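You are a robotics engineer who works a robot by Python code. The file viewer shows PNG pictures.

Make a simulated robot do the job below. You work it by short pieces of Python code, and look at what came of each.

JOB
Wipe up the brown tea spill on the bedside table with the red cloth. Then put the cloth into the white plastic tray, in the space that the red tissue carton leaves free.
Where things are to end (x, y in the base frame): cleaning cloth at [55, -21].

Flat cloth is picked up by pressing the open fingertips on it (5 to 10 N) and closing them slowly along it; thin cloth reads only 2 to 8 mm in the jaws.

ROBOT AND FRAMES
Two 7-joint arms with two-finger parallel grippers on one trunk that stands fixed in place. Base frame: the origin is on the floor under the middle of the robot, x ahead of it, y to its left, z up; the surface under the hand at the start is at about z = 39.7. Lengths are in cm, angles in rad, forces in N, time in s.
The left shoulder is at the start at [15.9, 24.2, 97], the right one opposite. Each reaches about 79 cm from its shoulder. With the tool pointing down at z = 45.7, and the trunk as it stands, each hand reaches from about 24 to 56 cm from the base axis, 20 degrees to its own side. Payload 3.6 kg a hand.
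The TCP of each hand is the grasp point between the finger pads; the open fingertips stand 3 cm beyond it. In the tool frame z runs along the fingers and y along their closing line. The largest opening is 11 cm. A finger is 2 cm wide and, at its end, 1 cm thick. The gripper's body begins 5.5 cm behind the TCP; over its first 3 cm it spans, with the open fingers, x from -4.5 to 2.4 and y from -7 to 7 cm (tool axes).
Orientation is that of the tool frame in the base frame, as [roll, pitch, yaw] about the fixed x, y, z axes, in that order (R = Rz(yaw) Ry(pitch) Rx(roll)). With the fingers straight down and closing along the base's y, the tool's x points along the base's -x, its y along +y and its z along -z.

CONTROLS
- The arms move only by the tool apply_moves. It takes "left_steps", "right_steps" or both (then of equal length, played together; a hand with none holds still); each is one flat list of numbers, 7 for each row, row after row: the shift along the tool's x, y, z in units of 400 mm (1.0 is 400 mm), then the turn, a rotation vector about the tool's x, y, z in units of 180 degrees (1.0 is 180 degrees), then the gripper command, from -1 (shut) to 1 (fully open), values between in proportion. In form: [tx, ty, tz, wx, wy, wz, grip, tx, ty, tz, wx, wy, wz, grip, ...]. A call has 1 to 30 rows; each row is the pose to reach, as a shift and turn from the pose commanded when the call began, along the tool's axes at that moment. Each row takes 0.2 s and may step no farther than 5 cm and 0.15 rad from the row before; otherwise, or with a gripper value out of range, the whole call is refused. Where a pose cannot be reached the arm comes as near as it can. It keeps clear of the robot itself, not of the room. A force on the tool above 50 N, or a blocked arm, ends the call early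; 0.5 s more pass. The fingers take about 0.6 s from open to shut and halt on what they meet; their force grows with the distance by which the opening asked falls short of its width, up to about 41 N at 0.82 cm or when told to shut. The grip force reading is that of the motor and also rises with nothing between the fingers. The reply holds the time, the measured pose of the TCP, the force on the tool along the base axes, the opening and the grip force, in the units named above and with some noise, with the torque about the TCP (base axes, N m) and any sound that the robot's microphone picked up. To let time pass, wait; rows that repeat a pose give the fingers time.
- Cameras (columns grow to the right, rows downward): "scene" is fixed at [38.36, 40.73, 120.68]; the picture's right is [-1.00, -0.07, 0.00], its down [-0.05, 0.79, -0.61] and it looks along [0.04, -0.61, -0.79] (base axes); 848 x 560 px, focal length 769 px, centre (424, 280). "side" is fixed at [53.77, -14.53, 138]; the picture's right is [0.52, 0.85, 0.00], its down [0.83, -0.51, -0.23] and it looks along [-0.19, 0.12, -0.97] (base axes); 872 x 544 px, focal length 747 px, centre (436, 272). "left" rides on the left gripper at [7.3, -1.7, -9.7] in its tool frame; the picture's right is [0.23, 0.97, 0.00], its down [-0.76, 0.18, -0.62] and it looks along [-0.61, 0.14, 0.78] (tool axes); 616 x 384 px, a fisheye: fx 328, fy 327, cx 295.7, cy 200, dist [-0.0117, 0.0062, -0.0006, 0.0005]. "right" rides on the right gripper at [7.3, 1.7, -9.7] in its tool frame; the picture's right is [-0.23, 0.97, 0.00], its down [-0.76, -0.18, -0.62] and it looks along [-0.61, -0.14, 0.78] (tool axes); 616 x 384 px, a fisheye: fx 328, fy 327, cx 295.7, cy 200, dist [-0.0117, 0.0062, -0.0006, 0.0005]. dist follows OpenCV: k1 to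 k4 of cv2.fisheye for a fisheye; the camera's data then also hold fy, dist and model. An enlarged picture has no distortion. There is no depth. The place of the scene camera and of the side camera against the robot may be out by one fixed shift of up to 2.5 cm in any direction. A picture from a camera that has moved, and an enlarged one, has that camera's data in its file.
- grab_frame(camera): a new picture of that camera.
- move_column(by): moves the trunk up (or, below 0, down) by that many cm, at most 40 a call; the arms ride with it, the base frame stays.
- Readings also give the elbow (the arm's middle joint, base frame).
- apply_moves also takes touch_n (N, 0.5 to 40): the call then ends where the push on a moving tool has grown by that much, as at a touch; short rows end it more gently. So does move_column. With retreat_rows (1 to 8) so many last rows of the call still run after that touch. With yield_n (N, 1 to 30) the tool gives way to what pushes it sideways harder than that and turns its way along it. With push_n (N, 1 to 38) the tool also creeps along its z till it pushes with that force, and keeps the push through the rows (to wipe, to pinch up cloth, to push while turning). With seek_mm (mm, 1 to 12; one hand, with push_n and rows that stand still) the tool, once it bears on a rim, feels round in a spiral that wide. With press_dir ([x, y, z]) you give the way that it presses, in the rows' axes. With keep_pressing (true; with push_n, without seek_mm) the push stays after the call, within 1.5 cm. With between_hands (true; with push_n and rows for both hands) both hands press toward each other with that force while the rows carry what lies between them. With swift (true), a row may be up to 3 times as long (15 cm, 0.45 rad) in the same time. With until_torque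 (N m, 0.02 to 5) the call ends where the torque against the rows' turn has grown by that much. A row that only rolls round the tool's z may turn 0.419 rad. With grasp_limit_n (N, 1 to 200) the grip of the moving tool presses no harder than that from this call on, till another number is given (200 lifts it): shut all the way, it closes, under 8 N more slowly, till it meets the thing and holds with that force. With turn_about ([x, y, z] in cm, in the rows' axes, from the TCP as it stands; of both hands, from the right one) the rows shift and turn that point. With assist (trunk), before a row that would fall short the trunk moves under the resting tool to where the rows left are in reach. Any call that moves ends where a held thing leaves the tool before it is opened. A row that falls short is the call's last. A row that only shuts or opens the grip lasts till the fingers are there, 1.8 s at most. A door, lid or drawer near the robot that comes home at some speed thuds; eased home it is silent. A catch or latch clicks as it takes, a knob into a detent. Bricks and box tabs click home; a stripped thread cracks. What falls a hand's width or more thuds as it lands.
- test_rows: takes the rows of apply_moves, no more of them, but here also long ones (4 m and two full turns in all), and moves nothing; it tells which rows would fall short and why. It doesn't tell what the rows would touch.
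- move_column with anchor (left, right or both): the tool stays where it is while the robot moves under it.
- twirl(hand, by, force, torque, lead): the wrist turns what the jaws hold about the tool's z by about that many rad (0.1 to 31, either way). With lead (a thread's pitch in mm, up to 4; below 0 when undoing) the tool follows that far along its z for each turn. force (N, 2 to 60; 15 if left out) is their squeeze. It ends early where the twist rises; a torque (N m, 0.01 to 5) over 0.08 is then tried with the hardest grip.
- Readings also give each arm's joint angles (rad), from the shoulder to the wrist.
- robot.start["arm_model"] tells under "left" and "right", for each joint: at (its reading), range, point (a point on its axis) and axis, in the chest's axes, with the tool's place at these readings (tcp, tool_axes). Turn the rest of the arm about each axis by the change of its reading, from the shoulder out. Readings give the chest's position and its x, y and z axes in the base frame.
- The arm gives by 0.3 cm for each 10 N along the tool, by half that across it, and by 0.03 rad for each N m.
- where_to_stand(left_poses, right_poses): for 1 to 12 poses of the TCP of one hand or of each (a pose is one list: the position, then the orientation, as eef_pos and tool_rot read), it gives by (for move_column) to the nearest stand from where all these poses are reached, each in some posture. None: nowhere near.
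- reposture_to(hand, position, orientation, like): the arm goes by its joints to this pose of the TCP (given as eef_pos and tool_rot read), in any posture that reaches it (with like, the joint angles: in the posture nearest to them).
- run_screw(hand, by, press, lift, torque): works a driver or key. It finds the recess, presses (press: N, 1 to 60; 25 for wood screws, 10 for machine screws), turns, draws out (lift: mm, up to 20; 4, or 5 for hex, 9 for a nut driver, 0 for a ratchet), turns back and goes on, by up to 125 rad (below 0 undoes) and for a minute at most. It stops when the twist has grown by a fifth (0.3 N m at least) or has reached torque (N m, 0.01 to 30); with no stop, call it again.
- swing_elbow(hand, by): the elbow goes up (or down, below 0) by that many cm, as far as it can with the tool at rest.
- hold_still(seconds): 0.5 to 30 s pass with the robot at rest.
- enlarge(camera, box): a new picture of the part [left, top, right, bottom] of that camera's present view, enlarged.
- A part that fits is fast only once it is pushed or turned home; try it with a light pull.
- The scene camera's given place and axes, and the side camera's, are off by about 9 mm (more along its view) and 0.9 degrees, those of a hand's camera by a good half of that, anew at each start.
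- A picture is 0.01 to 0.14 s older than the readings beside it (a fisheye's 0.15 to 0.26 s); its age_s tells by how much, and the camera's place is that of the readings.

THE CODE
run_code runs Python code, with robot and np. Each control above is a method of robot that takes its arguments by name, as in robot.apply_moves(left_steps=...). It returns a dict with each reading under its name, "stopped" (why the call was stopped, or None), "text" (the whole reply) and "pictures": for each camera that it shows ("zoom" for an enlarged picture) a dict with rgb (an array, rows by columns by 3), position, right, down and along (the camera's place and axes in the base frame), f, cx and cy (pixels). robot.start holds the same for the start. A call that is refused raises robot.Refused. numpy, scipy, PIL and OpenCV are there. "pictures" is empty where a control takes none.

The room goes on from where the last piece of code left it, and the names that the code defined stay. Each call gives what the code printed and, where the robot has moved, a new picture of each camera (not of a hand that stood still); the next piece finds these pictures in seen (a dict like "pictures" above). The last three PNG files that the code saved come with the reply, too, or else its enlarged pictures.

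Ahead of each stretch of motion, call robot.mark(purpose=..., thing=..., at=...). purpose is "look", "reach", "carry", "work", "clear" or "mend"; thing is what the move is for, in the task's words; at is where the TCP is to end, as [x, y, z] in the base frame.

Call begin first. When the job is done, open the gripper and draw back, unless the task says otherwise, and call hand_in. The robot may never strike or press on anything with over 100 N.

Request:
begin()

```text
The code runs in /workdir/runs/start0.
clock: 0.0
left_eef_pos: [52.61, 15.46, 74.34]
left_tool_rot: [3.141, -0.001, 3.141]
left_contact_force: [-0.3, 0.0, -1.0]
left_torque: [-0.01, 0.01, 0.02]
left_width: 11.0
left_finger_force: 0.0
left_joint angles: [1.689, 0.691, -1.347, 1.983, 2.1, -2.089, 1.969]
left_elbow: [40.9, 41.8, 90.44]
right_eef_pos: [52.19, -24.84, 72.78]
right_tool_rot: [-3.139, 0.001, -3.141]
right_contact_force: [0.1, 0.2, -0.9]
right_torque: [-0.01, -0.01, 0.05]
right_width: 11.0
right_finger_force: 0.0
right_joint angles: [1.555, 0.948, -1.229, 2.032, 2.049, -2.061, 1.724]
right_elbow: [34.82, -47.84, 89.5]
trunk travel left (down, up): [-9.1, 67.2]
chest position: [14.17, 0.09, 97.74]
chest axes: [[0.9202, -0.0002, -0.3915], [0.0002, 1.0, 0.0], [0.3915, -0.0001, 0.9202]]
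at 0 s; pictures: scene, right, left, side
```

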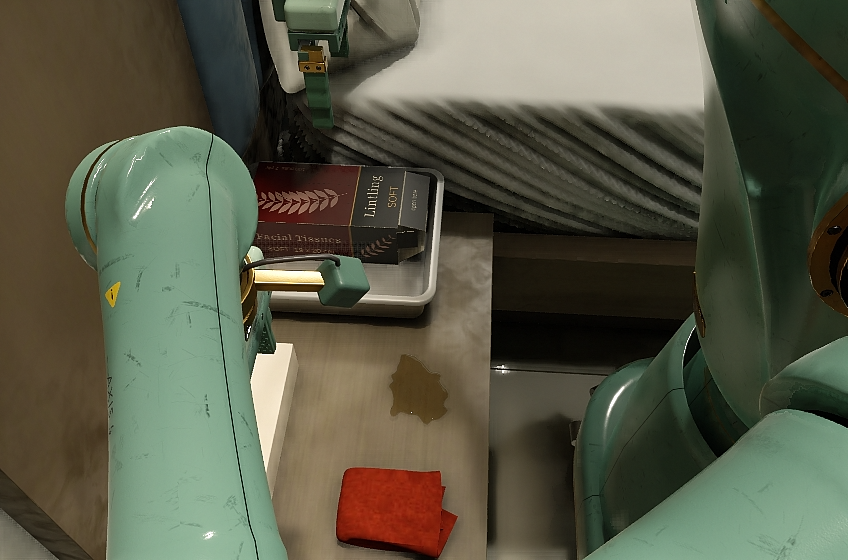

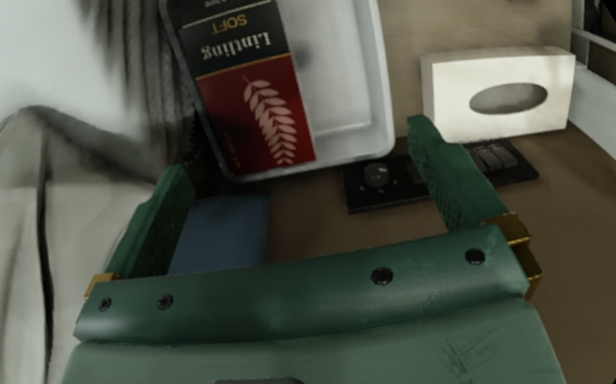

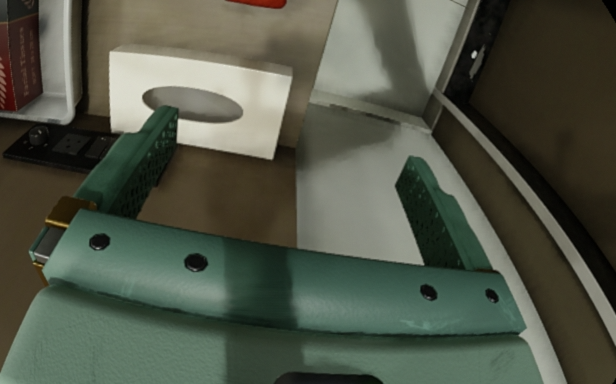

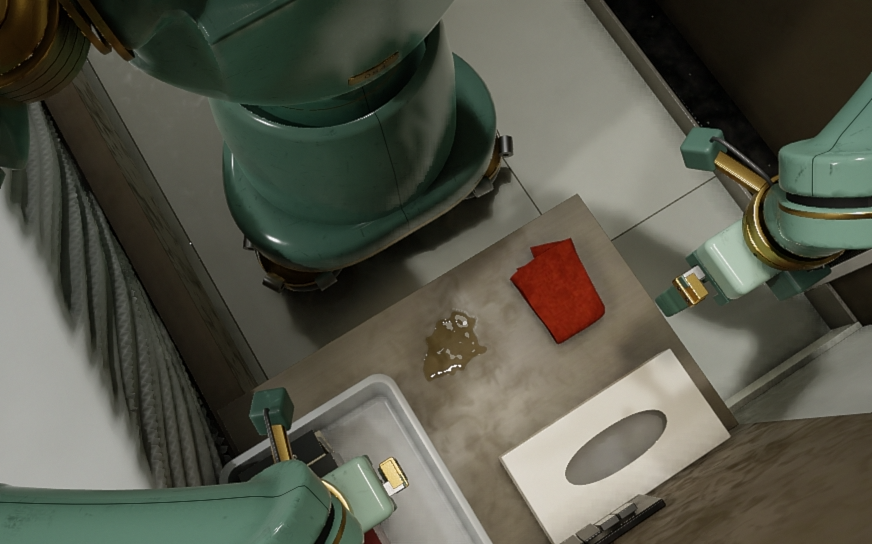

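```python
import numpy as np, cv2
from PIL import Image
S=robot.start
print(S.keys())
for k,v in S['pictures'].items():
    print(k,{a:(b if a!='rgb' else b.shape) for a,b in v.items()})
print(S['arm_model'])
z1=robot.enlarge(camera='side',box=[400,200,640,400])
z2=robot.enlarge(camera='scene',box=[290,330,530,560])
z3=robot.enlarge(camera='scene',box=[230,140,510,340])
for z in (z1,z2,z3):
    print({a:(b if a!='rgb' else b.shape) for a,b in z['pictures']['zoom'].items()})
```

```text
dict_keys(['stopped', 'text', 'clock', 'left_eef_pos', 'left_tool_rot', 'left_contact_force', 'left_torque', 'left_width', 'left_finger_force', 'left_joint angles', 'left_elbow', 'right_eef_pos', 'right_tool_rot', 'right_contact_force', 'right_torque', 'right_width', 'right_finger_force', 'right_joint angles', 'right_elbow', 'trunk travel left (down, up)', 'chest position', 'chest axes', 'pictures', 'arm_model'])
scene {'position': array([ 38.36,  40.73, 120.68]), 'right': array([-0.9976, -0.0688,  0.    ]), 'down': array([-0.0544,  0.7886, -0.6124]), 'along': array([ 0.0422, -0.611 , -0.7905]), 'f': 769.3, 'cx': 424.0, 'cy': 280.0, 'age_s': 0.092, 'rgb': (560, 848, 3)}
right {'position': array([ 44.97, -23.21,  82.67]), 'right': array([ 0.2274,  0.9738, -0.0016]), 'down': array([ 0.7614, -0.1768,  0.6237]), 'along': array([ 0.6071, -0.1431, -0.7817]), 'f': 328.0, 'cx': 295.7, 'cy': 200.0, 'fy': 327.0, 'dist': array([-0.0117,  0.0062, -0.0006,  0.0005]), 'model': 'fisheye', 'age_s': 0.249, 'rgb': (384, 616, 3)}
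left {'position': array([45.23, 13.82, 83.9 ]), 'right': array([-2.273e-01,  9.739e-01, -6.000e-04]), 'down': array([0.7625, 0.1783, 0.6219]), 'along': array([ 0.6058,  0.1408, -0.7832]), 'f': 328.0, 'cx': 295.7, 'cy': 200.0, 'fy': 327.0, 'dist': array([-0.0117,  0.0062, -0.0006,  0.0005]), 'model': 'fisheye', 'age_s': 0.194, 'rgb': (384, 616, 3)}
side {'position': array([ 53.77, -14.53, 138.  ]), 'right': array([0.5225, 0.8527, 0.    ]), 'down': array([ 0.8301, -0.5087, -0.2284]), 'along': array([-0.1947,  0.1193, -0.9736]), 'f': 747.3, 'cx': 436.0, 'cy': 272.0, 'age_s': 0.124, 'rgb': (544, 872, 3)}
{'left': {'at': [1.69035, 0.69167, -1.34792, 1.98287, 2.09911, -2.08986, 1.96786], 'range': [[-1.15192, 2.96706], [-0.40143, 2.56563], [-2.56563, 2.56563], [0.03491, 2.51327], [-2.86234, 2.86234], [-2.86234, 2.86234], [-3.00197, 3.00197]], 'point': [[1.91, 17.37, 0.0], [1.91, 24.18, 0.0], [9.07, 30.15, 0.87], [27.49, 41.89, 3.74], [32.4, 34.02, 6.48], [37.0, 15.53, 11.03], [39.16, 15.53, 5.97]], 'axis': [[0.0, -1.0, 0.0], [-0.12, 0.0, 0.9928], [-0.7646, -0.6378, -0.0924], [0.257, -0.1703, -0.9513], [-0.2353, 0.9437, -0.2325], [-0.9309, 0.3342, 0.1475], [-0.3915, 0.0001, 0.9202]], 'slides': [False, False, False, False, False, False, False], 'tcp': [44.44, 15.53, -6.45], 'tool_axes': [[-0.9202, -0.0009, -0.3915], [-0.0008, 1.0, -0.0004], [0.3915, -0.0001, -0.9202]]}, 'right': {'at': [1.55509, 0.94789, -1.22819, 2.03121, 2.04902, -2.06123, 1.72508], 'range': [[-1.15192, 2.96706], [-0.40143, 2.56563], [-2.56563, 2.56563], [0.03491, 2.51327], [-2.86234, 2.86234], [-2.86234, 2.86234], [-3.00197, 3.00197]], 'point': [[1.91, -17.36, 0.01], [1.91, -24.17, 0.01], [7.37, -31.77, -0.08], [22.36, -47.91, 0.68], [28.85, -41.45, 3.8], [37.28, -24.75, 9.56], [39.44, -24.75, 4.5]], 'axis': [[0.0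, -1.0, 0.0], [-0.0149, 0.0, -0.9999], [0.5833, -0.8122, -0.0086], [-0.2588, -0.196, 0.9458], [0.4306, 0.8531, 0.2946], [0.9832, 0.1331, -0.1247], [0.3922, -0.0011, -0.9199]], 'slides': [False, False, False, False, False, False, False], 'tcp': [44.73, -24.77, -7.91], 'tool_axes': [[-0.9199, -0.0007, -0.3921], [-0.0002, 1.0, -0.0013], [0.3922, -0.0011, -0.9199]]}}
{'position': array([ 53.77, -14.53, 138.  ]), 'right': array([0.5225, 0.8527, 0.    ]), 'down': array([ 0.8301, -0.5087, -0.2284]), 'along': array([-0.1947,  0.1193, -0.9736]), 'f': 2032.7, 'cx': 207.5, 'cy': 195.8, 'age_s': 0.124, 'rgb': (544, 872, 3)}
{'position': array([ 38.36,  40.73, 120.68]), 'right': array([-0.9976, -0.0688,  0.    ]), 'down': array([-0.0544,  0.7886, -0.6124]), 'along': array([ 0.0422, -0.611 , -0.7905]), 'f': 1873.1, 'cx': 458.1, 'cy': -121.7, 'age_s': 0.092, 'rgb': (560, 848, 3)}
{'position': array([ 38.36,  40.73, 120.68]), 'right': array([-0.9976, -0.0688,  0.    ]), 'down': array([-0.0544,  0.7886, -0.6124]), 'along': array([ 0.0422, -0.611 , -0.7905]), 'f': 2154.0, 'cx': 575.2, 'cy': 392.0, 'age_s': 0.092, 'rgb': (560, 848, 3)}
at 0 s; pictures: 002_zoom.png, 003_zoom.png, 004_zoom.png
```

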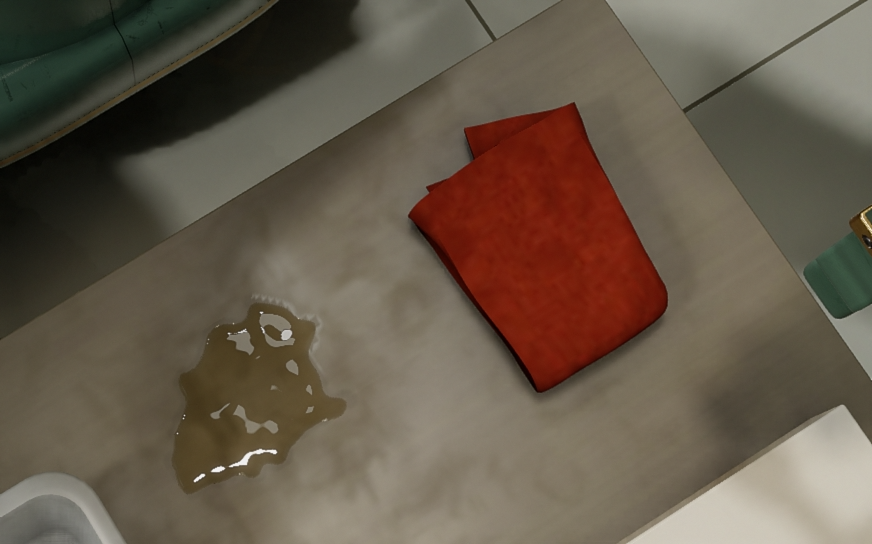

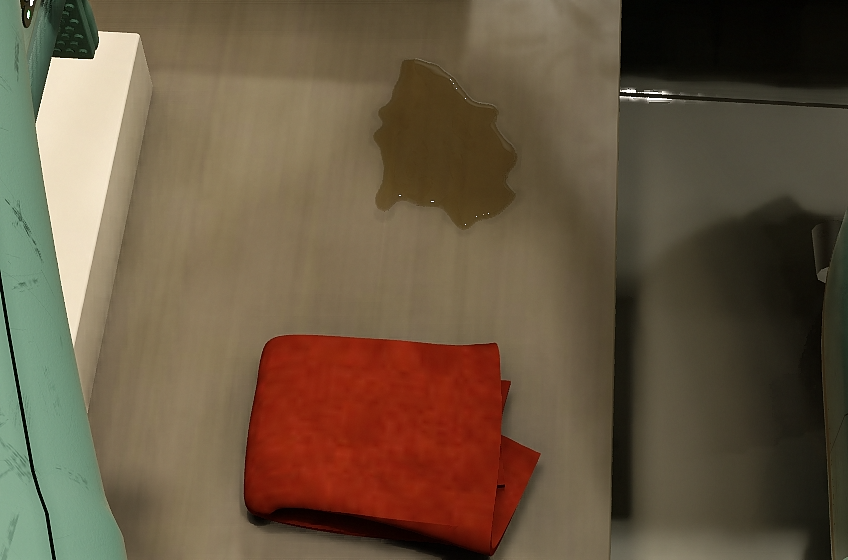

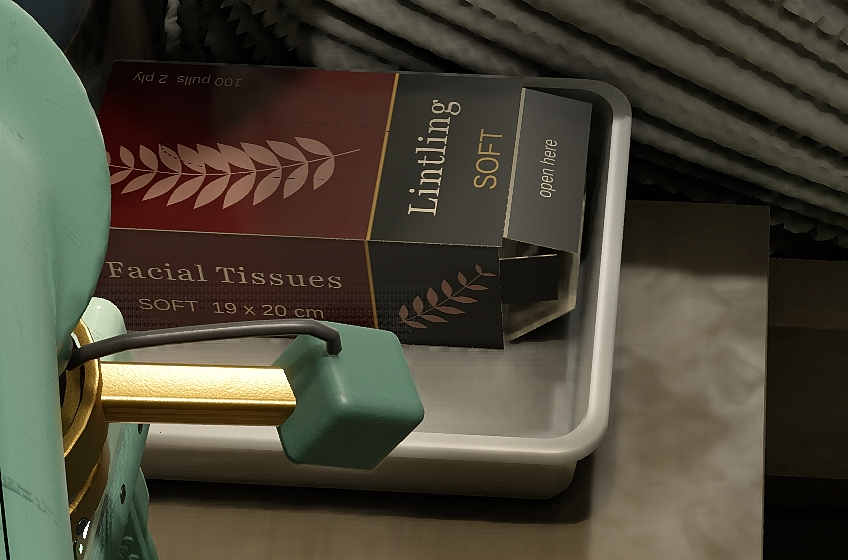

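```python
from scipy.spatial.transform import Rotation as Rot
P=S['pictures']
def ray(c,u,v):
    if c.get('model')=='fisheye':
        K=np.array([[c['f'],0,c['cx']],[0,c['fy'],c['cy']],[0,0,1]])
        x,y=cv2.fisheye.undistortPoints(np.array([[[u,v]]],float),K,np.array(c['dist']))[0,0]
    else:
        x,y=(u-c['cx'])/c['f'],(v-c['cy'])/c['f']
    d=c['along']+x*c['right']+y*c['down']
    return np.array(c['position']),d/np.linalg.norm(d)
def onz(c,u,v,z):
    o,d=ray(c,u,v); return o+d*(z-o[2])/d[2]
def tri(*obs):
    A=np.zeros((3,3));b=np.zeros(3);rs=[]
    for c,u,v in obs:
        o,d=ray(c,u,v);M=np.eye(3)-np.outer(d,d);A+=M;b+=M@o;rs.append((o,M))
    p=np.linalg.solve(A,b)
    return p.round(2),[round(float(np.linalg.norm(M@(p-o))),2) for o,M in rs]
def proj(c,p):
    q=np.array(p,float)-c['position'];x,y,z=q@c['right'],q@c['down'],q@c['along']
    if c.get('model')=='fisheye':
        K=np.array([[c['f'],0,c['cx']],[0,c['fy'],c['cy']],[0,0,1]])
        return cv2.fisheye.distortPoints(np.array([[[x/z,y/z]]]),K,np.array(c['dist']))[0,0]
    return np.array([c['cx']+c['f']*x/z,c['cy']+c['f']*y/z])
Z1,Z2,Z3=[z['pictures']['zoom'] for z in (z1,z2,z3)]
pairs={'spill tip +x+y':((343,407),(381,207)),'spill tip -y':((188,493),(407,59)),'cloth c1':((409,215),(498,344)),'cloth c2':((540,391),(270,338)),'cloth c3':((575,103),(492,555)),'cloth low':((465,128),(541,453)),'cloth low2':((427,186),(511,381)),'cloth c4':((665,310),(248,512))}
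for k,(a,b) in pairs.items():
    print(k,tri((Z1,*a),(Z2,*b)),onz(Z1,*a,39.7).round(1),onz(Z2,*b,39.7).round(1))
sd,sc=P['side'],P['scene']
for n,uv in {'table corner':(578,194),'table far left':(737,423),'table front':(255,391),'box c1':(670,349),'box c2':(501,459),'box c3':(730,436),'tray c':(383,375),'tray e':(492,543)}.items():
    print(n,onz(sd,*uv,39.7).round(1),onz(sd,*uv,45).round(1))
print('box corner',tri((sd,501,459),(sc,293,344),(P['left'],110,52),(P['right'],432,62)))
print('box corner',tri((P['left'],110,52),(P['right'],432,62)))
print('box corner2',tri((sd,670,349),(P['left'],292,70),(P['right'],575,56)))
z4=robot.enlarge(camera='right',box=[140,0,460,220])
z5=robot.enlarge(camera='side',box=[200,350,520,544])
z6=robot.enlarge(camera='left',box=[0,0,340,200])
```

```text
spill tip +x+y (array([45.77, -2.32, 38.07]), [0.64, 0.64]) [46.5 -2.4 39.7] [45.  -1.6 39.7]
spill tip -y (array([ 45.29, -11.03,  37.88]), [0.7, 0.7]) [ 46.1 -10.9  39.7] [ 44.5 -10.1  39.7]
cloth c1 (array([39.6 ,  5.31, 40.11]), [0.63, 0.63]) [40.2  5.5 39.7] [39.   5.  39.7]
cloth c2 (array([50.13,  5.86, 40.36]), [0.77, 0.77]) [50.9  6.2 39.7] [49.5  5.4 39.7]
cloth c3 (array([39.3 , 15.16, 41.2 ]), [0.6, 0.6]) [39.7 15.7 39.7] [38.7 14.5 39.7]
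cloth low (array([37.36, 10.16, 39.93]), [0.56, 0.56]) [37.9 10.3 39.7] [36.8  9.9 39.7]
cloth low2 (array([38.86,  6.93, 39.9 ]), [0.57, 0.57]) [39.4  7.1 39.7] [38.3  6.7 39.7]
cloth c4 (array([50.07, 13.51, 39.48]), [0.68, 0.68]) [50.7 13.6 39.7] [49.4 13.4 39.7]
table corner [34.9 20.1 39.7] [35.9 18.2 45. ]
table far left [71.5 20.2 39.7] [70.5 18.3 45. ]
table front [ 35.4 -30.9  39.7] [ 36.4 -30.   45. ]
box c1 [59.1 18.4 39.7] [58.8 16.6 45. ]
box c2 [59.3 -8.2 39.7] [59.  -8.6 45. ]
box c3 [72.3 18.4 39.7] [71.3 16.6 45. ]
tray c [ 42.3 -15.6  39.7] [ 42.9 -15.6  45. ]
tray e [ 67.3 -14.6  39.7] [ 66.6 -14.6  45. ]
box corner (array([57.95, -8.64, 43.16]), [1.21, 0.47, 0.68, 0.32])
box corner (array([57.35, -8.76, 43.89]), [0.09, 0.09])
box corner2 (array([57.75, 16.56, 43.41]), [1.29, 1.46, 0.21])
at 0 s; pictures: 005_zoom.png, 006_zoom.png, 007_zoom.png
```

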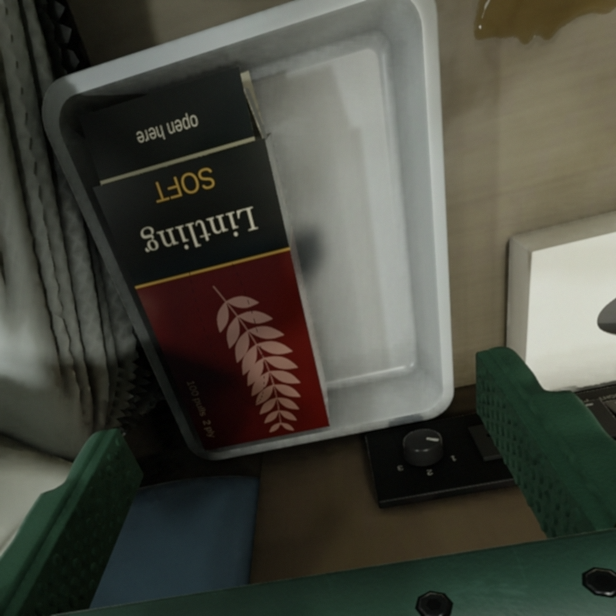

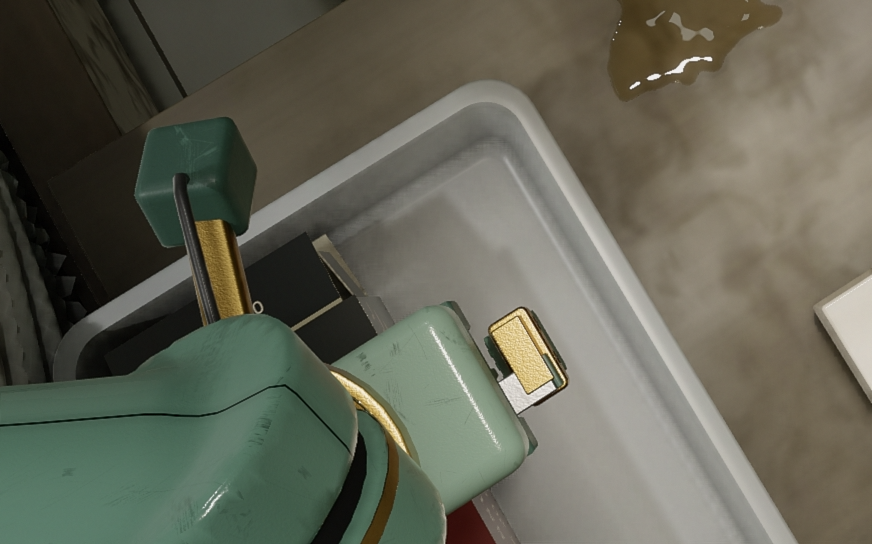

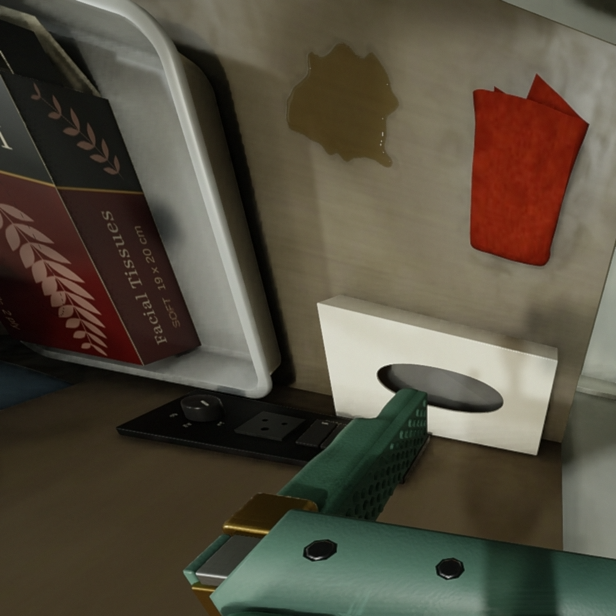

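```python
Z4,Z5,Z6=[z['pictures']['zoom'] for z in (z4,z5,z6)]
for Z in (Z4,Z6): print({a:(b if a!='rgb' else b.shape) for a,b in Z.items()})
for n,uv in {'tip +x+y':(390,165),'tip -y':(289,124),'cloth c1':(474,89),'c2':(472,246),'c3':(588,123),'low':(537,73),'c4':(546,264)}.items():
    print(n,onz(Z6,*uv,39.7).round(1),onz(Z6,*uv,41).round(1))
print('spill tip -y R',onz(Z4,477,38,39.7),tri((Z4,477,38),(Z6,289,124)))
print('carton yellow line near',tri((Z4,290,248),(Z6,47,196)),tri((Z4,290,248),(Z6,47,196),(Z3,367,240)))
print('carton far corner',tri((Z4,328,426),(Z6,141,366)))
print('box corner',tri((Z4,530,251),(Z6,317,304)))
z7=robot.enlarge(camera='right',box=[300,0,616,200])
z8=robot.enlarge(camera='left',box=[100,0,300,60])
z9=robot.enlarge(camera='left',box=[0,0,160,200])
```

```text
{'position': array([ 44.97, -23.21,  82.67]), 'right': array([ 0.2274,  0.9738, -0.0016]), 'down': array([ 0.7614, -0.1768,  0.6237]), 'along': array([ 0.6071, -0.1431, -0.7817]), 'f': 493.1, 'cx': 297.7, 'cy': 485.5, 'age_s': 0.249, 'rgb': (616, 616, 3)}
{'position': array([45.23, 13.82, 83.9 ]), 'right': array([-2.273e-01,  9.739e-01, -6.000e-04]), 'down': array([0.7625, 0.1783, 0.6219]), 'along': array([ 0.6058,  0.1408, -0.7832]), 'f': 349.5, 'cx': 561.0, 'cy': 498.3, 'age_s': 0.194, 'rgb': (616, 616, 3)}
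tip +x+y [44.9 -2.4 39.7] [44.9 -1.9 41. ]
tip -y [ 44.2 -10.8  39.7] [ 44.2 -10.1  41. ]
cloth c1 [38.5  4.7 39.7] [38.7  5.  41. ]
c2 [49.3  5.4 39.7] [49.2  5.6 41. ]
c3 [38.2 14.6 39.7] [38.4 14.5 41. ]
low [36.4  9.7 39.7] [36.7  9.8 41. ]
c4 [49.1 13.1 39.7] [49.  13.1 41. ]
spill tip -y R [ 44.93169501 -11.37229122  39.7       ] (array([ 44.56, -11.19,  39.08]), [0.38, 0.38])
carton yellow line near (array([ 52.73, -25.56,  47.9 ]), [0.15, 0.15]) (array([ 52.75, -25.49,  46.99]), [0.14, 0.78, 0.88])
carton far corner (array([ 66.65, -25.76,  47.26]), [0.15, 0.15])
box corner (array([57.47, -8.85, 43.87]), [0.15, 0.15])
at 0 s; pictures: 008_zoom.png, 009_zoom.png, 010_zoom.png
```

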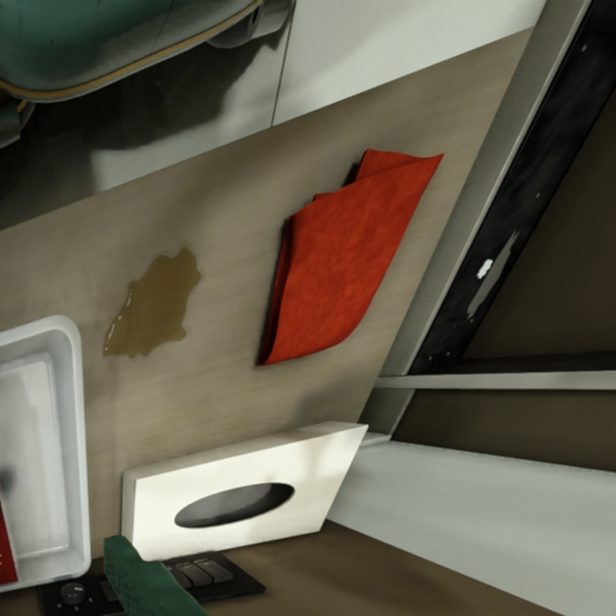

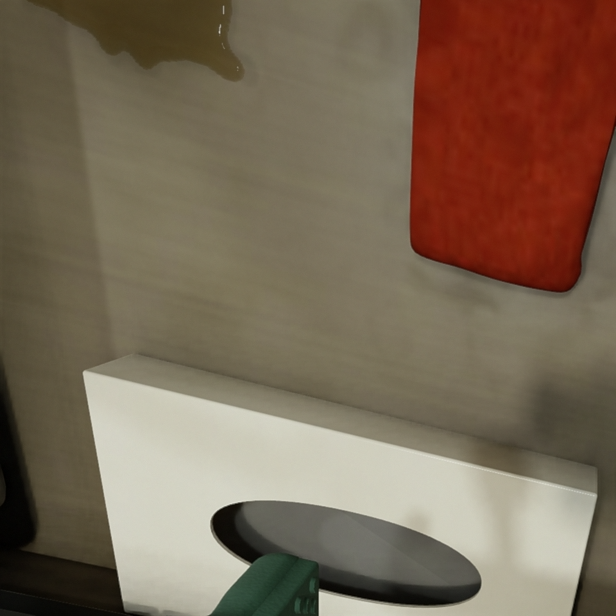

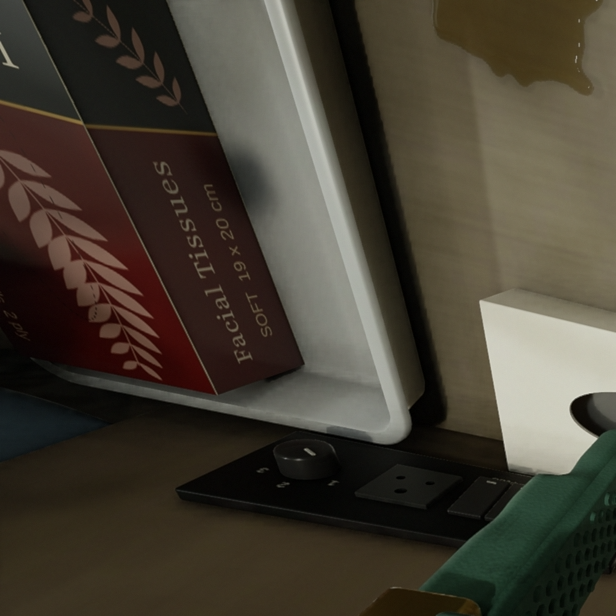

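```python
Z7,Z8,Z9=[z['pictures']['zoom'] for z in (z7,z8,z9)]
for n,(a,b) in {'tip+':((185,334),(390,165)),'tip-':((104,353),(289,124)),'c1':((295,216),(474,89)),'c2':((266,364),(472,246)),'c3':((444,154),(588,123)),'low':((366,149),(537,73)),'low2':((315,195),(495,87))}.items():
    print(n,tri((Z7,*a),(Z6,*b)))
# top-down maps
def ortho(c,z,x0=30,x1=75,y0=-42,y1=24,s=12):
    xs=np.arange(x1,x0,-1/s);ys=np.arange(y1,y0,-1/s)
    X,Y=np.meshgrid(xs,ys,indexing='ij')
    Q=np.stack([X,Y,np.full_like(X,z)],-1)-c['position']
    x,y,zz=Q@c['right'],Q@c['down'],Q@c['along']
    zz=np.maximum(zz,1e-3)
    if c.get('model')=='fisheye':
        K=np.array([[c['f'],0,c['cx']],[0,c['fy'],c['cy']],[0,0,1]])
        uv=cv2.fisheye.distortPoints(np.stack([x/zz,y/zz],-1).reshape(1,-1,2),K,np.array(c['dist'])).reshape(X.shape+(2,))
        u,v=uv[...,0],uv[...,1]
    else:
        u,v=c['cx']+c['f']*x/zz,c['cy']+c['f']*y/zz
    im=cv2.remap(np.ascontiguousarray(c['rgb']),u.astype('f4'),v.astype('f4'),cv2.INTER_LINEAR)
    for gx in range(int(np.ceil(x0/5)*5),int(x1),5):
        r=int((x1-gx)*s);cv2.line(im,(0,r),(im.shape[1],r),(0,200,255),1);cv2.putText(im,str(gx),(2,r-2),0,0.4,(255,255,0),1)
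    for gy in range(int(np.ceil(y0/5)*5),int(y1),5):
        r=int((y1-gy)*s);cv2.line(im,(r,0),(r,im.shape[0]),(0,200,255),1);cv2.putText(im,str(gy),(r+2,12),0,0.4,(255,255,0),1)
    return im
Image.fromarray(np.vstack([np.hstack([ortho(Z7,39.7),ortho(Z6,39.7)]),np.hstack([ortho(sc,39.7),ortho(sd,39.7)])])).save('o1.png')
Image.fromarray(np.vstack([np.hstack([ortho(Z4,46),ortho(Z6,46)]),np.hstack([ortho(sc,46),ortho(sd,46)])])).save('o2.png')
```

```text
tip+ (array([45.04, -2.65, 39.1 ]), [0.14, 0.14])
tip- (array([ 44.46, -11.21,  39.03]), [0.28, 0.28])
c1 (array([39.01,  4.93, 40.62]), [0.38, 0.38])
c2 (array([49.45,  5.56, 40.81]), [0.26, 0.26])
c3 (array([38.72, 14.53, 41.75]), [0.18, 0.18])
low (array([36.69,  9.74, 39.97]), [0.2, 0.2])
low2 (array([38.27,  6.51, 40.12]), [0.22, 0.22])
at 0 s; pictures: o1.png, o2.png
```

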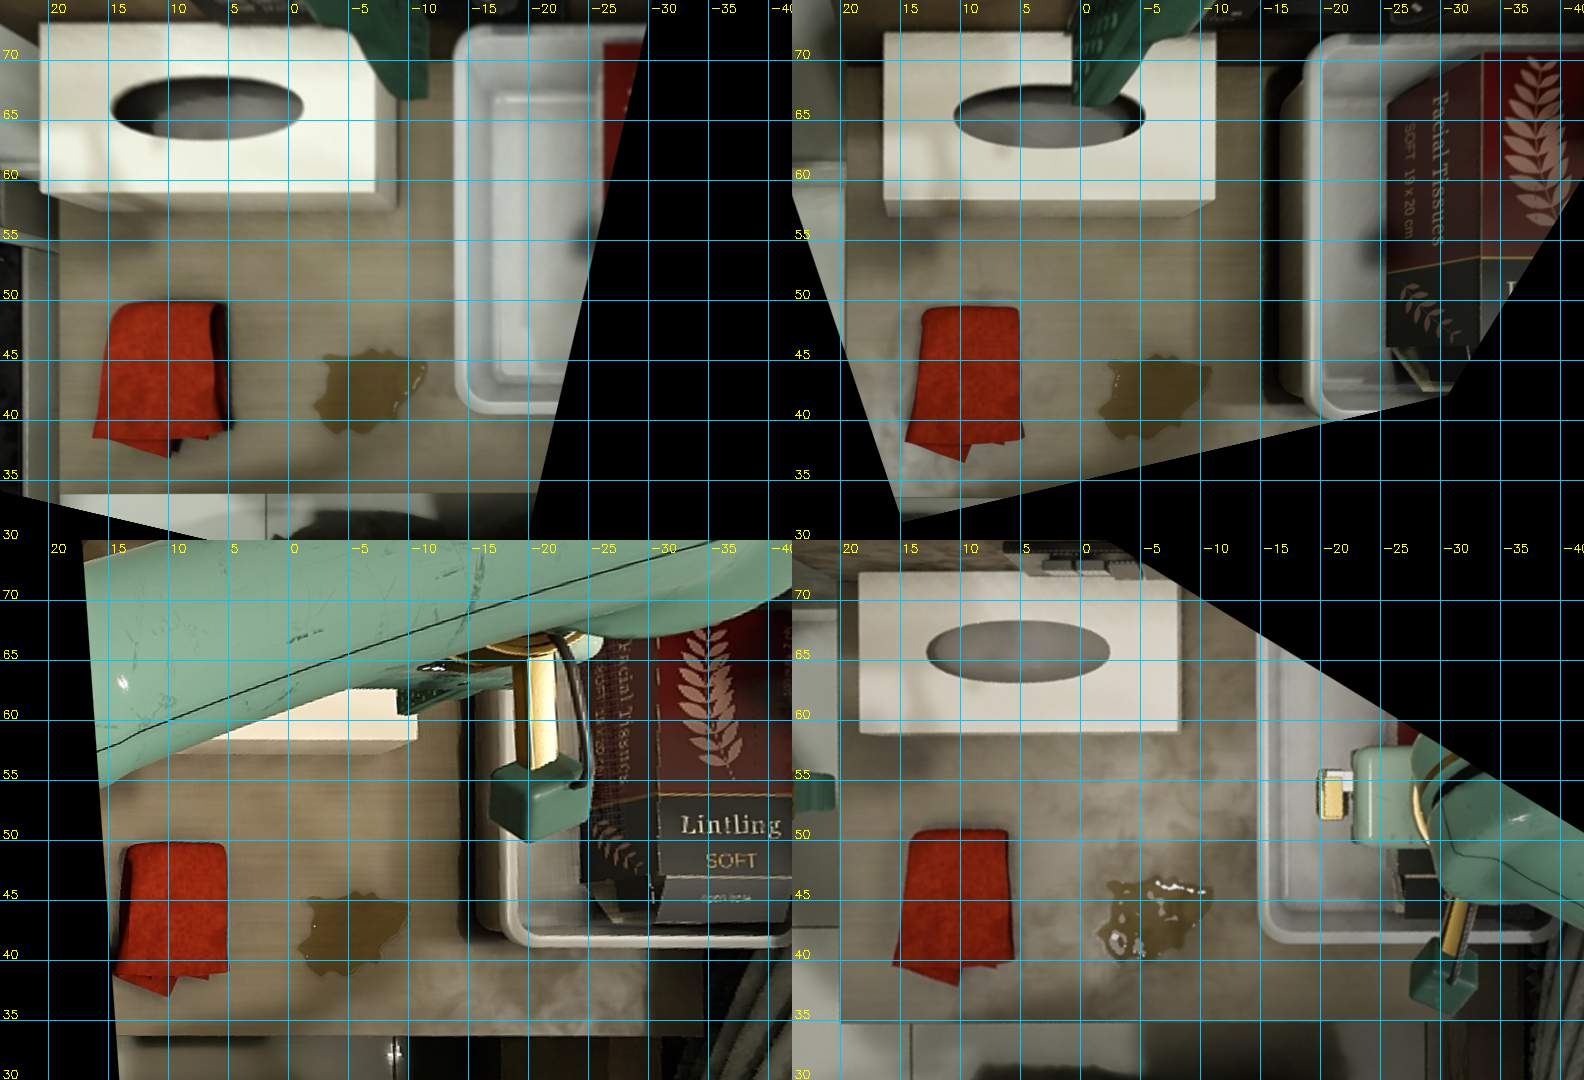

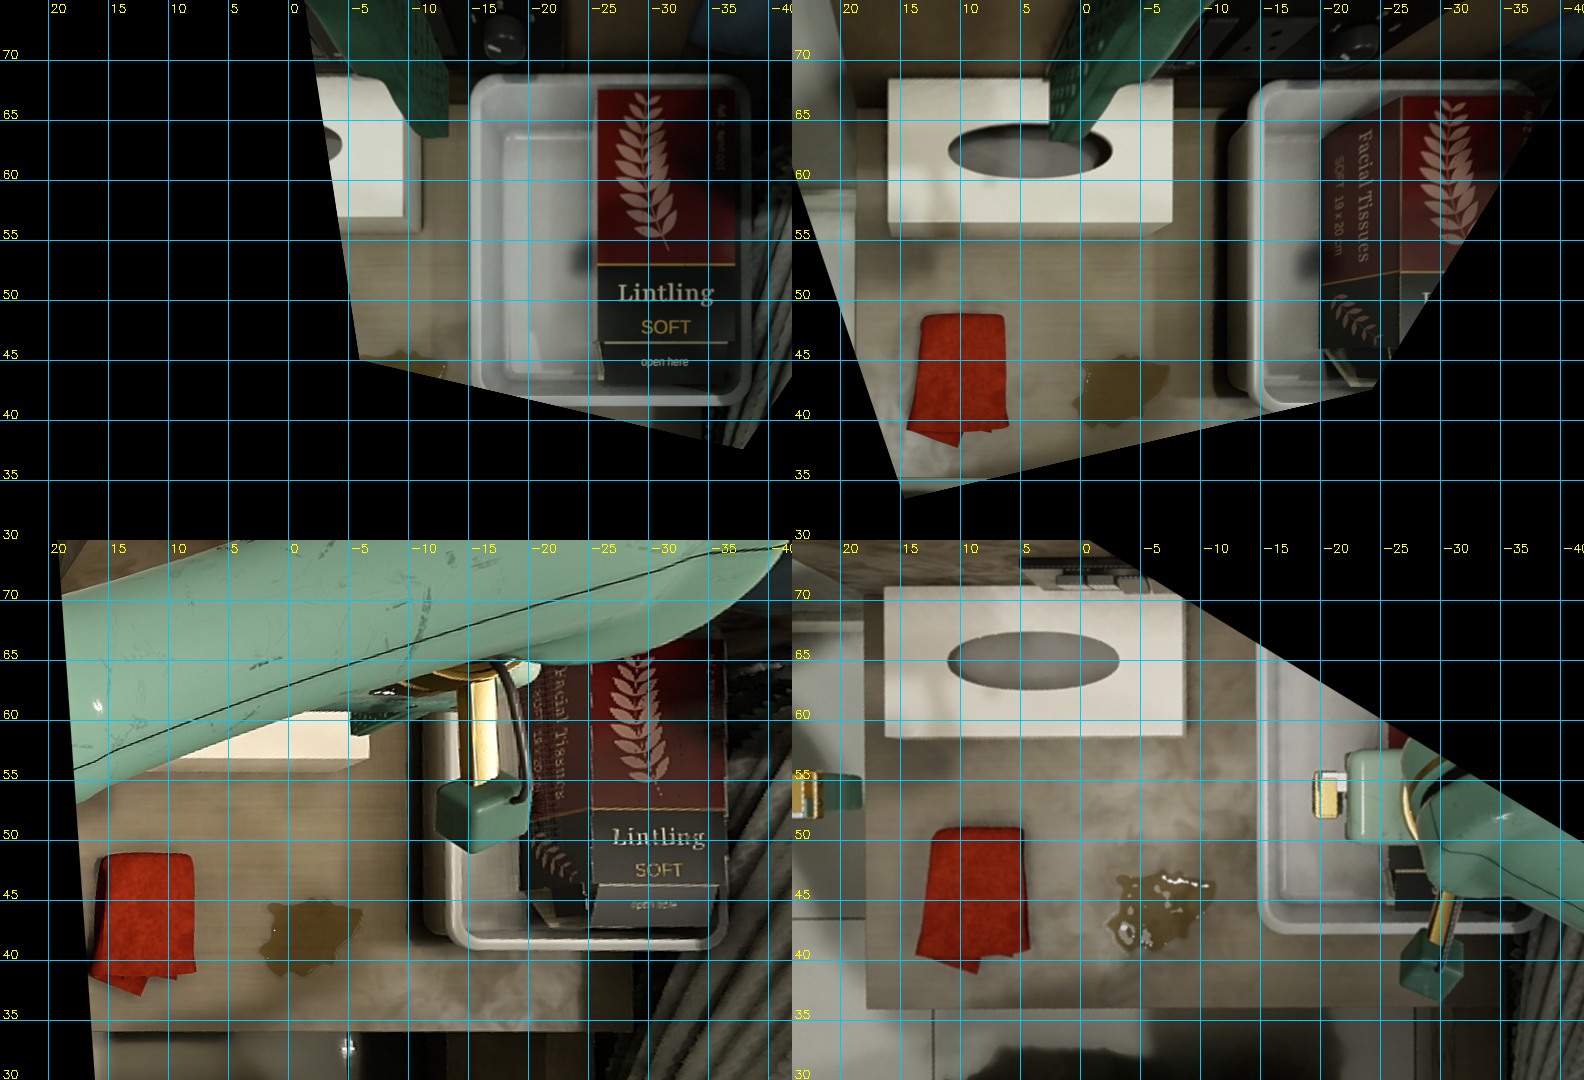

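```python
a=robot.enlarge(camera='scene',box=[325,455,475,560])
b=robot.enlarge(camera='side',box=[480,230,650,350])
def Rm(rpy): return Rot.from_euler('xyz',rpy).as_matrix()
def Rdown(yaw=0): return Rm([np.pi,0,np.pi+yaw])
def rows_from(p0,R0,poses):
    out=[]
    for p,R,g in poses:
        out+=list(R0.T@(np.array(p,float)-p0)/40)+list(Rot.from_matrix(R0.T@R).as_rotvec()/np.pi)+[g]
    return [float(v) for v in out]
pR=np.array(S['right_eef_pos']);RR=Rm(S['right_tool_rot'])
pL=np.array(S['left_eef_pos']);RL=Rm(S['left_tool_rot'])
for yaw in (0,np.pi/2,-np.pi/2):
    R=Rdown(yaw)
    way=[[46,-5,55],[44,9.5,48],[44,9.5,43],[44,9.5,48],[42.5,1,43],[42.5,-10,43],[42.5,-6,60],[55,-21,60],[55,-21,45]]
    t=robot.test_rows(right_steps=rows_from(pR,RR,[(w,R,0) for w in way]))
    print(yaw,t['text'])
R=Rdown(0)
t=robot.test_rows(left_steps=rows_from(pL,RL,[(w,R,0) for w in way[1:]]))
print('left',t['text'])
```

```text
0 every row is in reach
1.5707963267948966 every row is in reach
-1.5707963267948966 right hand would fall short: row 1, 2, 3, 4, 5, 6, 7, 8 (row 1: joint 7 at its end (1 is at the shoulder); short by 8.0 cm and 0.471 rad; another posture of the arm reaches the last pose; with assist the robot looks for a place from which the rows are in reach)
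left left hand would fall short: row 7, 8 (row 7: the arm would meet the other arm; short by 9.9 cm and 0.0 rad; no clear posture reaches the last pose from here; with assist the robot looks for a place from which the rows are in reach)
at 0 s; pictures: scene, side, 011_zoom.png, 012_zoom.png
```

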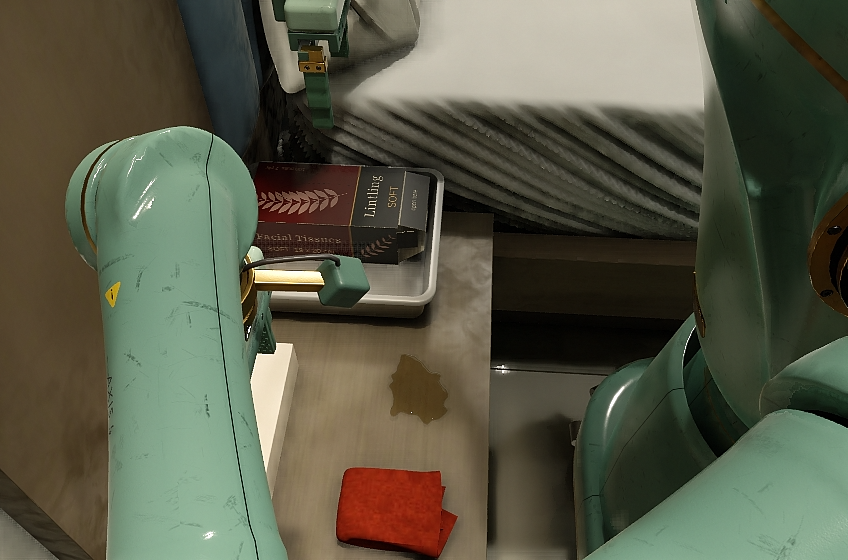

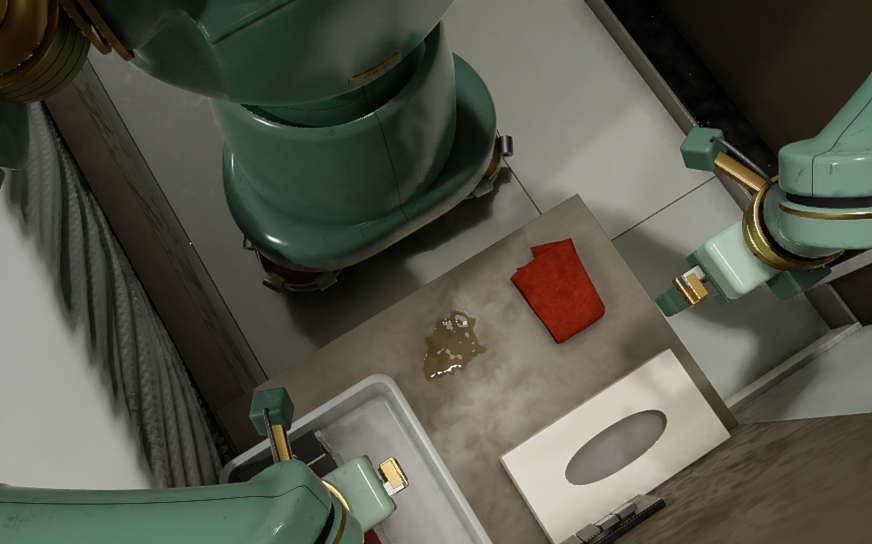

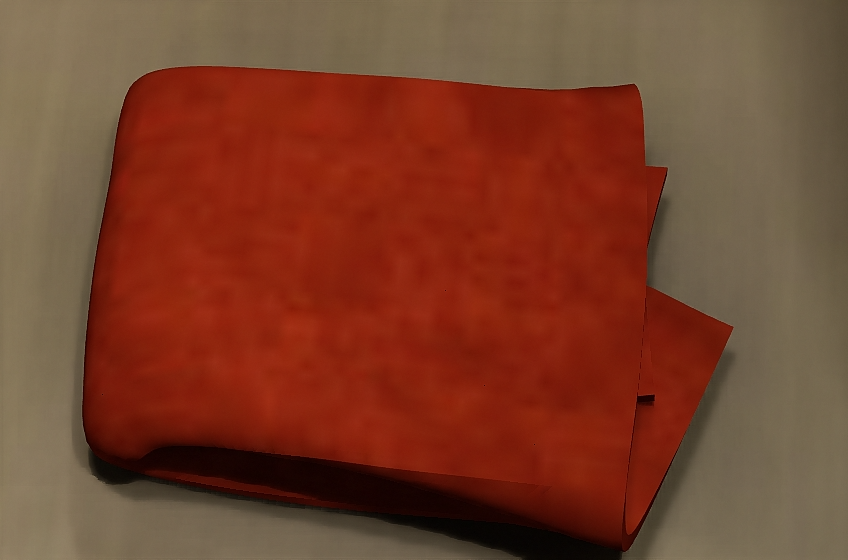

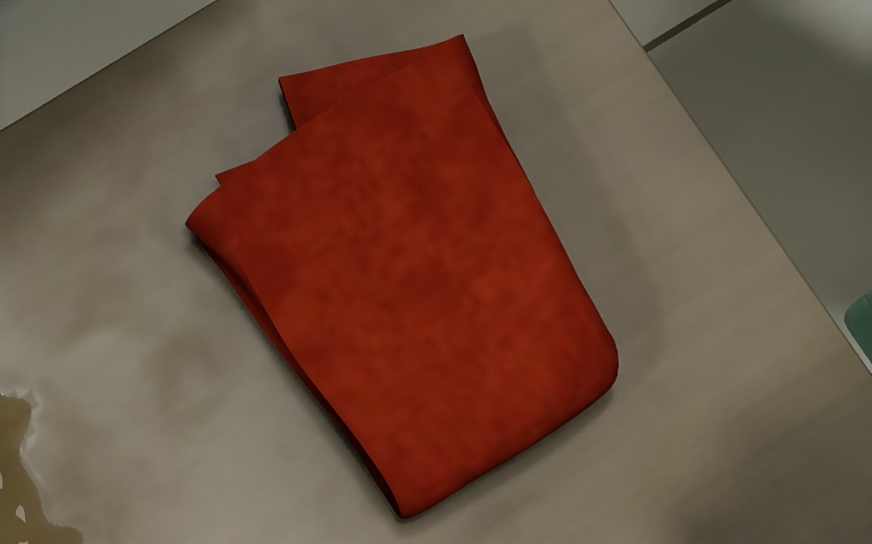

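```python
def G(w): return float(np.clip(2*w/11-1,-1,1))
cmd={'p':pR.copy(),'R':RR.copy(),'g':1.0}
def ease(t): return t*t*(3-2*t)
def bez(pts,t):
    pts=[np.array(p,float) for p in pts]
    while len(pts)>1: pts=[a*(1-t)+b*t for a,b in zip(pts[:-1],pts[1:])]
    return pts[0]
def curve(ctrl,R1,g1,n):
    rv=Rot.from_matrix(cmd['R'].T@R1).as_rotvec()
    return [(bez([cmd['p']]+ctrl,ease(i/n)),cmd['R']@Rot.from_rotvec(rv*ease(i/n)).as_matrix(),cmd['g']+(g1-cmd['g'])*ease(i/n)) for i in range(1,n+1)]
def show(r):
    print({k:r[k] for k in ('stopped','clock','right_eef_pos','right_tool_rot','right_contact_force','right_torque','right_width','right_finger_force')})
    print([l for l in r['text'].split('\n') if not l.startswith(('left_','right_','chest','trunk','clock'))])
def go(poses,**kw):
    r=robot.apply_moves(right_steps=rows_from(cmd['p'],cmd['R'],poses),**kw)
    cmd['p'],cmd['R'],cmd['g']=np.array(poses[-1][0],float),poses[-1][1],poses[-1][2]
    if r['stopped'] or 'push_n' in kw or 'touch_n' in kw: cmd['p']=np.array(r['right_eef_pos'])
    show(r);return r
RB=Rdown(np.pi/2)
poses=curve([[46,-12,57],[44,7,51],[44.2,9.5,47.5]],RB,G(6.0),18)
t=robot.test_rows(right_steps=rows_from(cmd['p'],cmd['R'],poses));print(t['text'])
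if 'every row is in reach' in t['text']:
    robot.mark(purpose='reach',thing='red cloth',at=[44.2,9.5,43.3])
    r=go(poses)
```

```text
every row is in reach
{'stopped': None, 'clock': 4.0, 'right_eef_pos': [44.26, 9.72, 47.65], 'right_tool_rot': [-3.14, -0.001, -1.574], 'right_contact_force': [-0.1, -0.1, 0.3], 'right_torque': [0.01, -0.01, 0.0], 'right_width': 5.91, 'right_finger_force': 0.2}
["right joints allow a turn about the tool's z of: [2.967, -3.316]"]
at 4 s; pictures: scene, right, side
```

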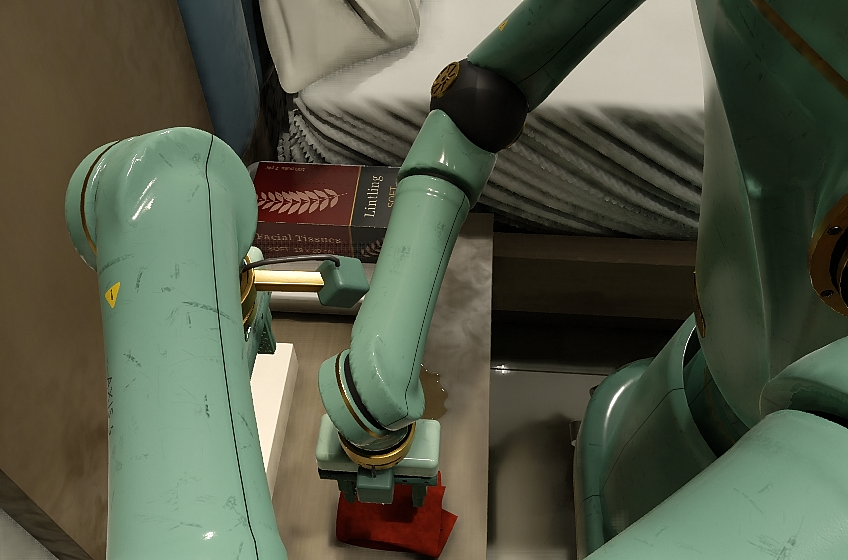

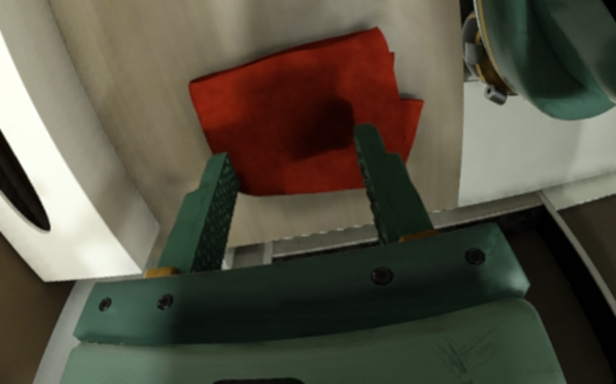

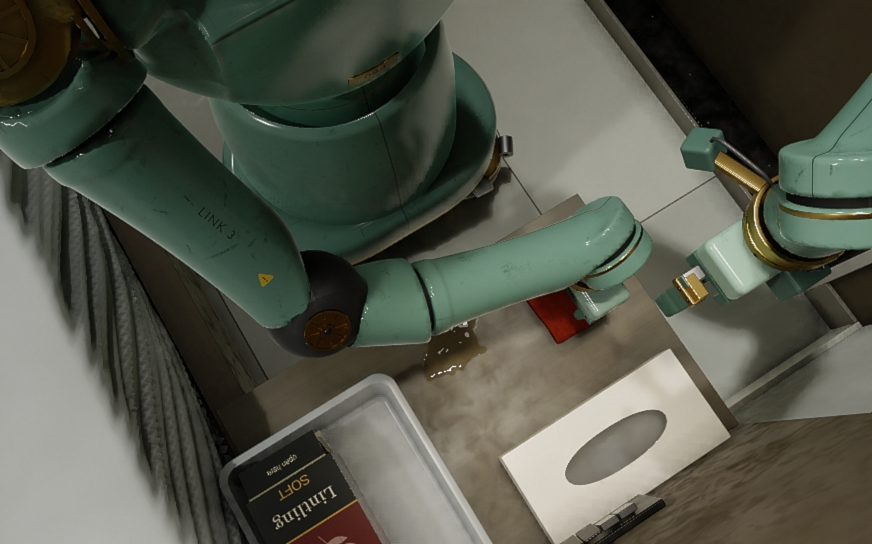

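```python
c=seen['right']
for uv in [(190,82),(378,28),(423,100)]: print(onz(c,*uv,41).round(2),onz(c,*uv,40).round(2))
print(tri((c,190,82),(Z7,266,364),(Z6,472,246)),tri((c,378,28),(Z7,295,216),(Z6,474,89)),tri((c,423,100),(Z7,366,149),(Z6,537,73)))
Image.fromarray(ortho(c,41,32,56,-4,22,s=25)).save('o1.png')
print(r['right_elbow'],r['right_joint angles'])
```

```text
[49.18  6.05 41.  ] [49.58  6.27 40.  ]
[39.13  5.52 41.  ] [38.92  5.71 40.  ]
[37.11  9.88 41.  ] [36.78 10.33 40.  ]
(array([49.4 ,  5.77, 40.73]), [0.35, 0.35, 0.29]) (array([39.03,  5.17, 40.65]), [0.41, 0.43, 0.45]) (array([36.76,  9.89, 40.14]), [0.35, 0.28, 0.27])
[36.47, -17.1, 74.19] [1.143, -0.136, -1.557, 1.148, 1.248, -1.641, 0.29]
at 4 s; pictures: o1.png
```

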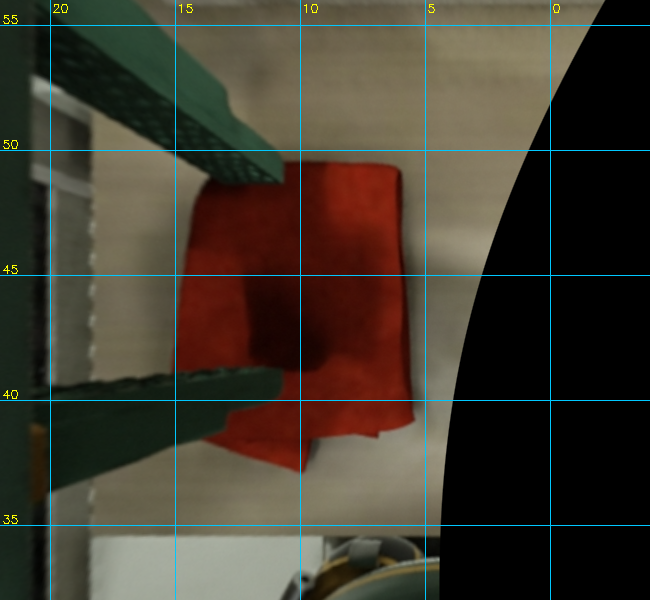

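```python
p0=cmd['p'].copy();p1=np.array([44.1,9.7,42.6])
poses=[(p0+(p1-p0)*i/12,RB,cmd['g']) for i in range(1,13)]
r=go(poses,touch_n=4)
```

```text
{'stopped': "stopped in row 10 (right hand): the force on the tool changed by as much as was asked; the commanded pose now lies on the row's line, as far along as the tool got", 'clock': 6.6, 'right_eef_pos': [44.21, 9.81, 44.42], 'right_tool_rot': [-3.14, -0.001, -1.576], 'right_contact_force': [1.0, 0.0, 2.9], 'right_torque': [-0.04, -0.02, 0.04], 'right_width': 5.89, 'right_finger_force': 0.0}
["right joints allow a turn about the tool's z of: [2.967, -3.142]", "stopped in row 10 (right hand): the force on the tool changed by as much as was asked; the commanded pose now lies on the row's line, as far along as the tool got"]
at 7 s; pictures: scene, right, side
```

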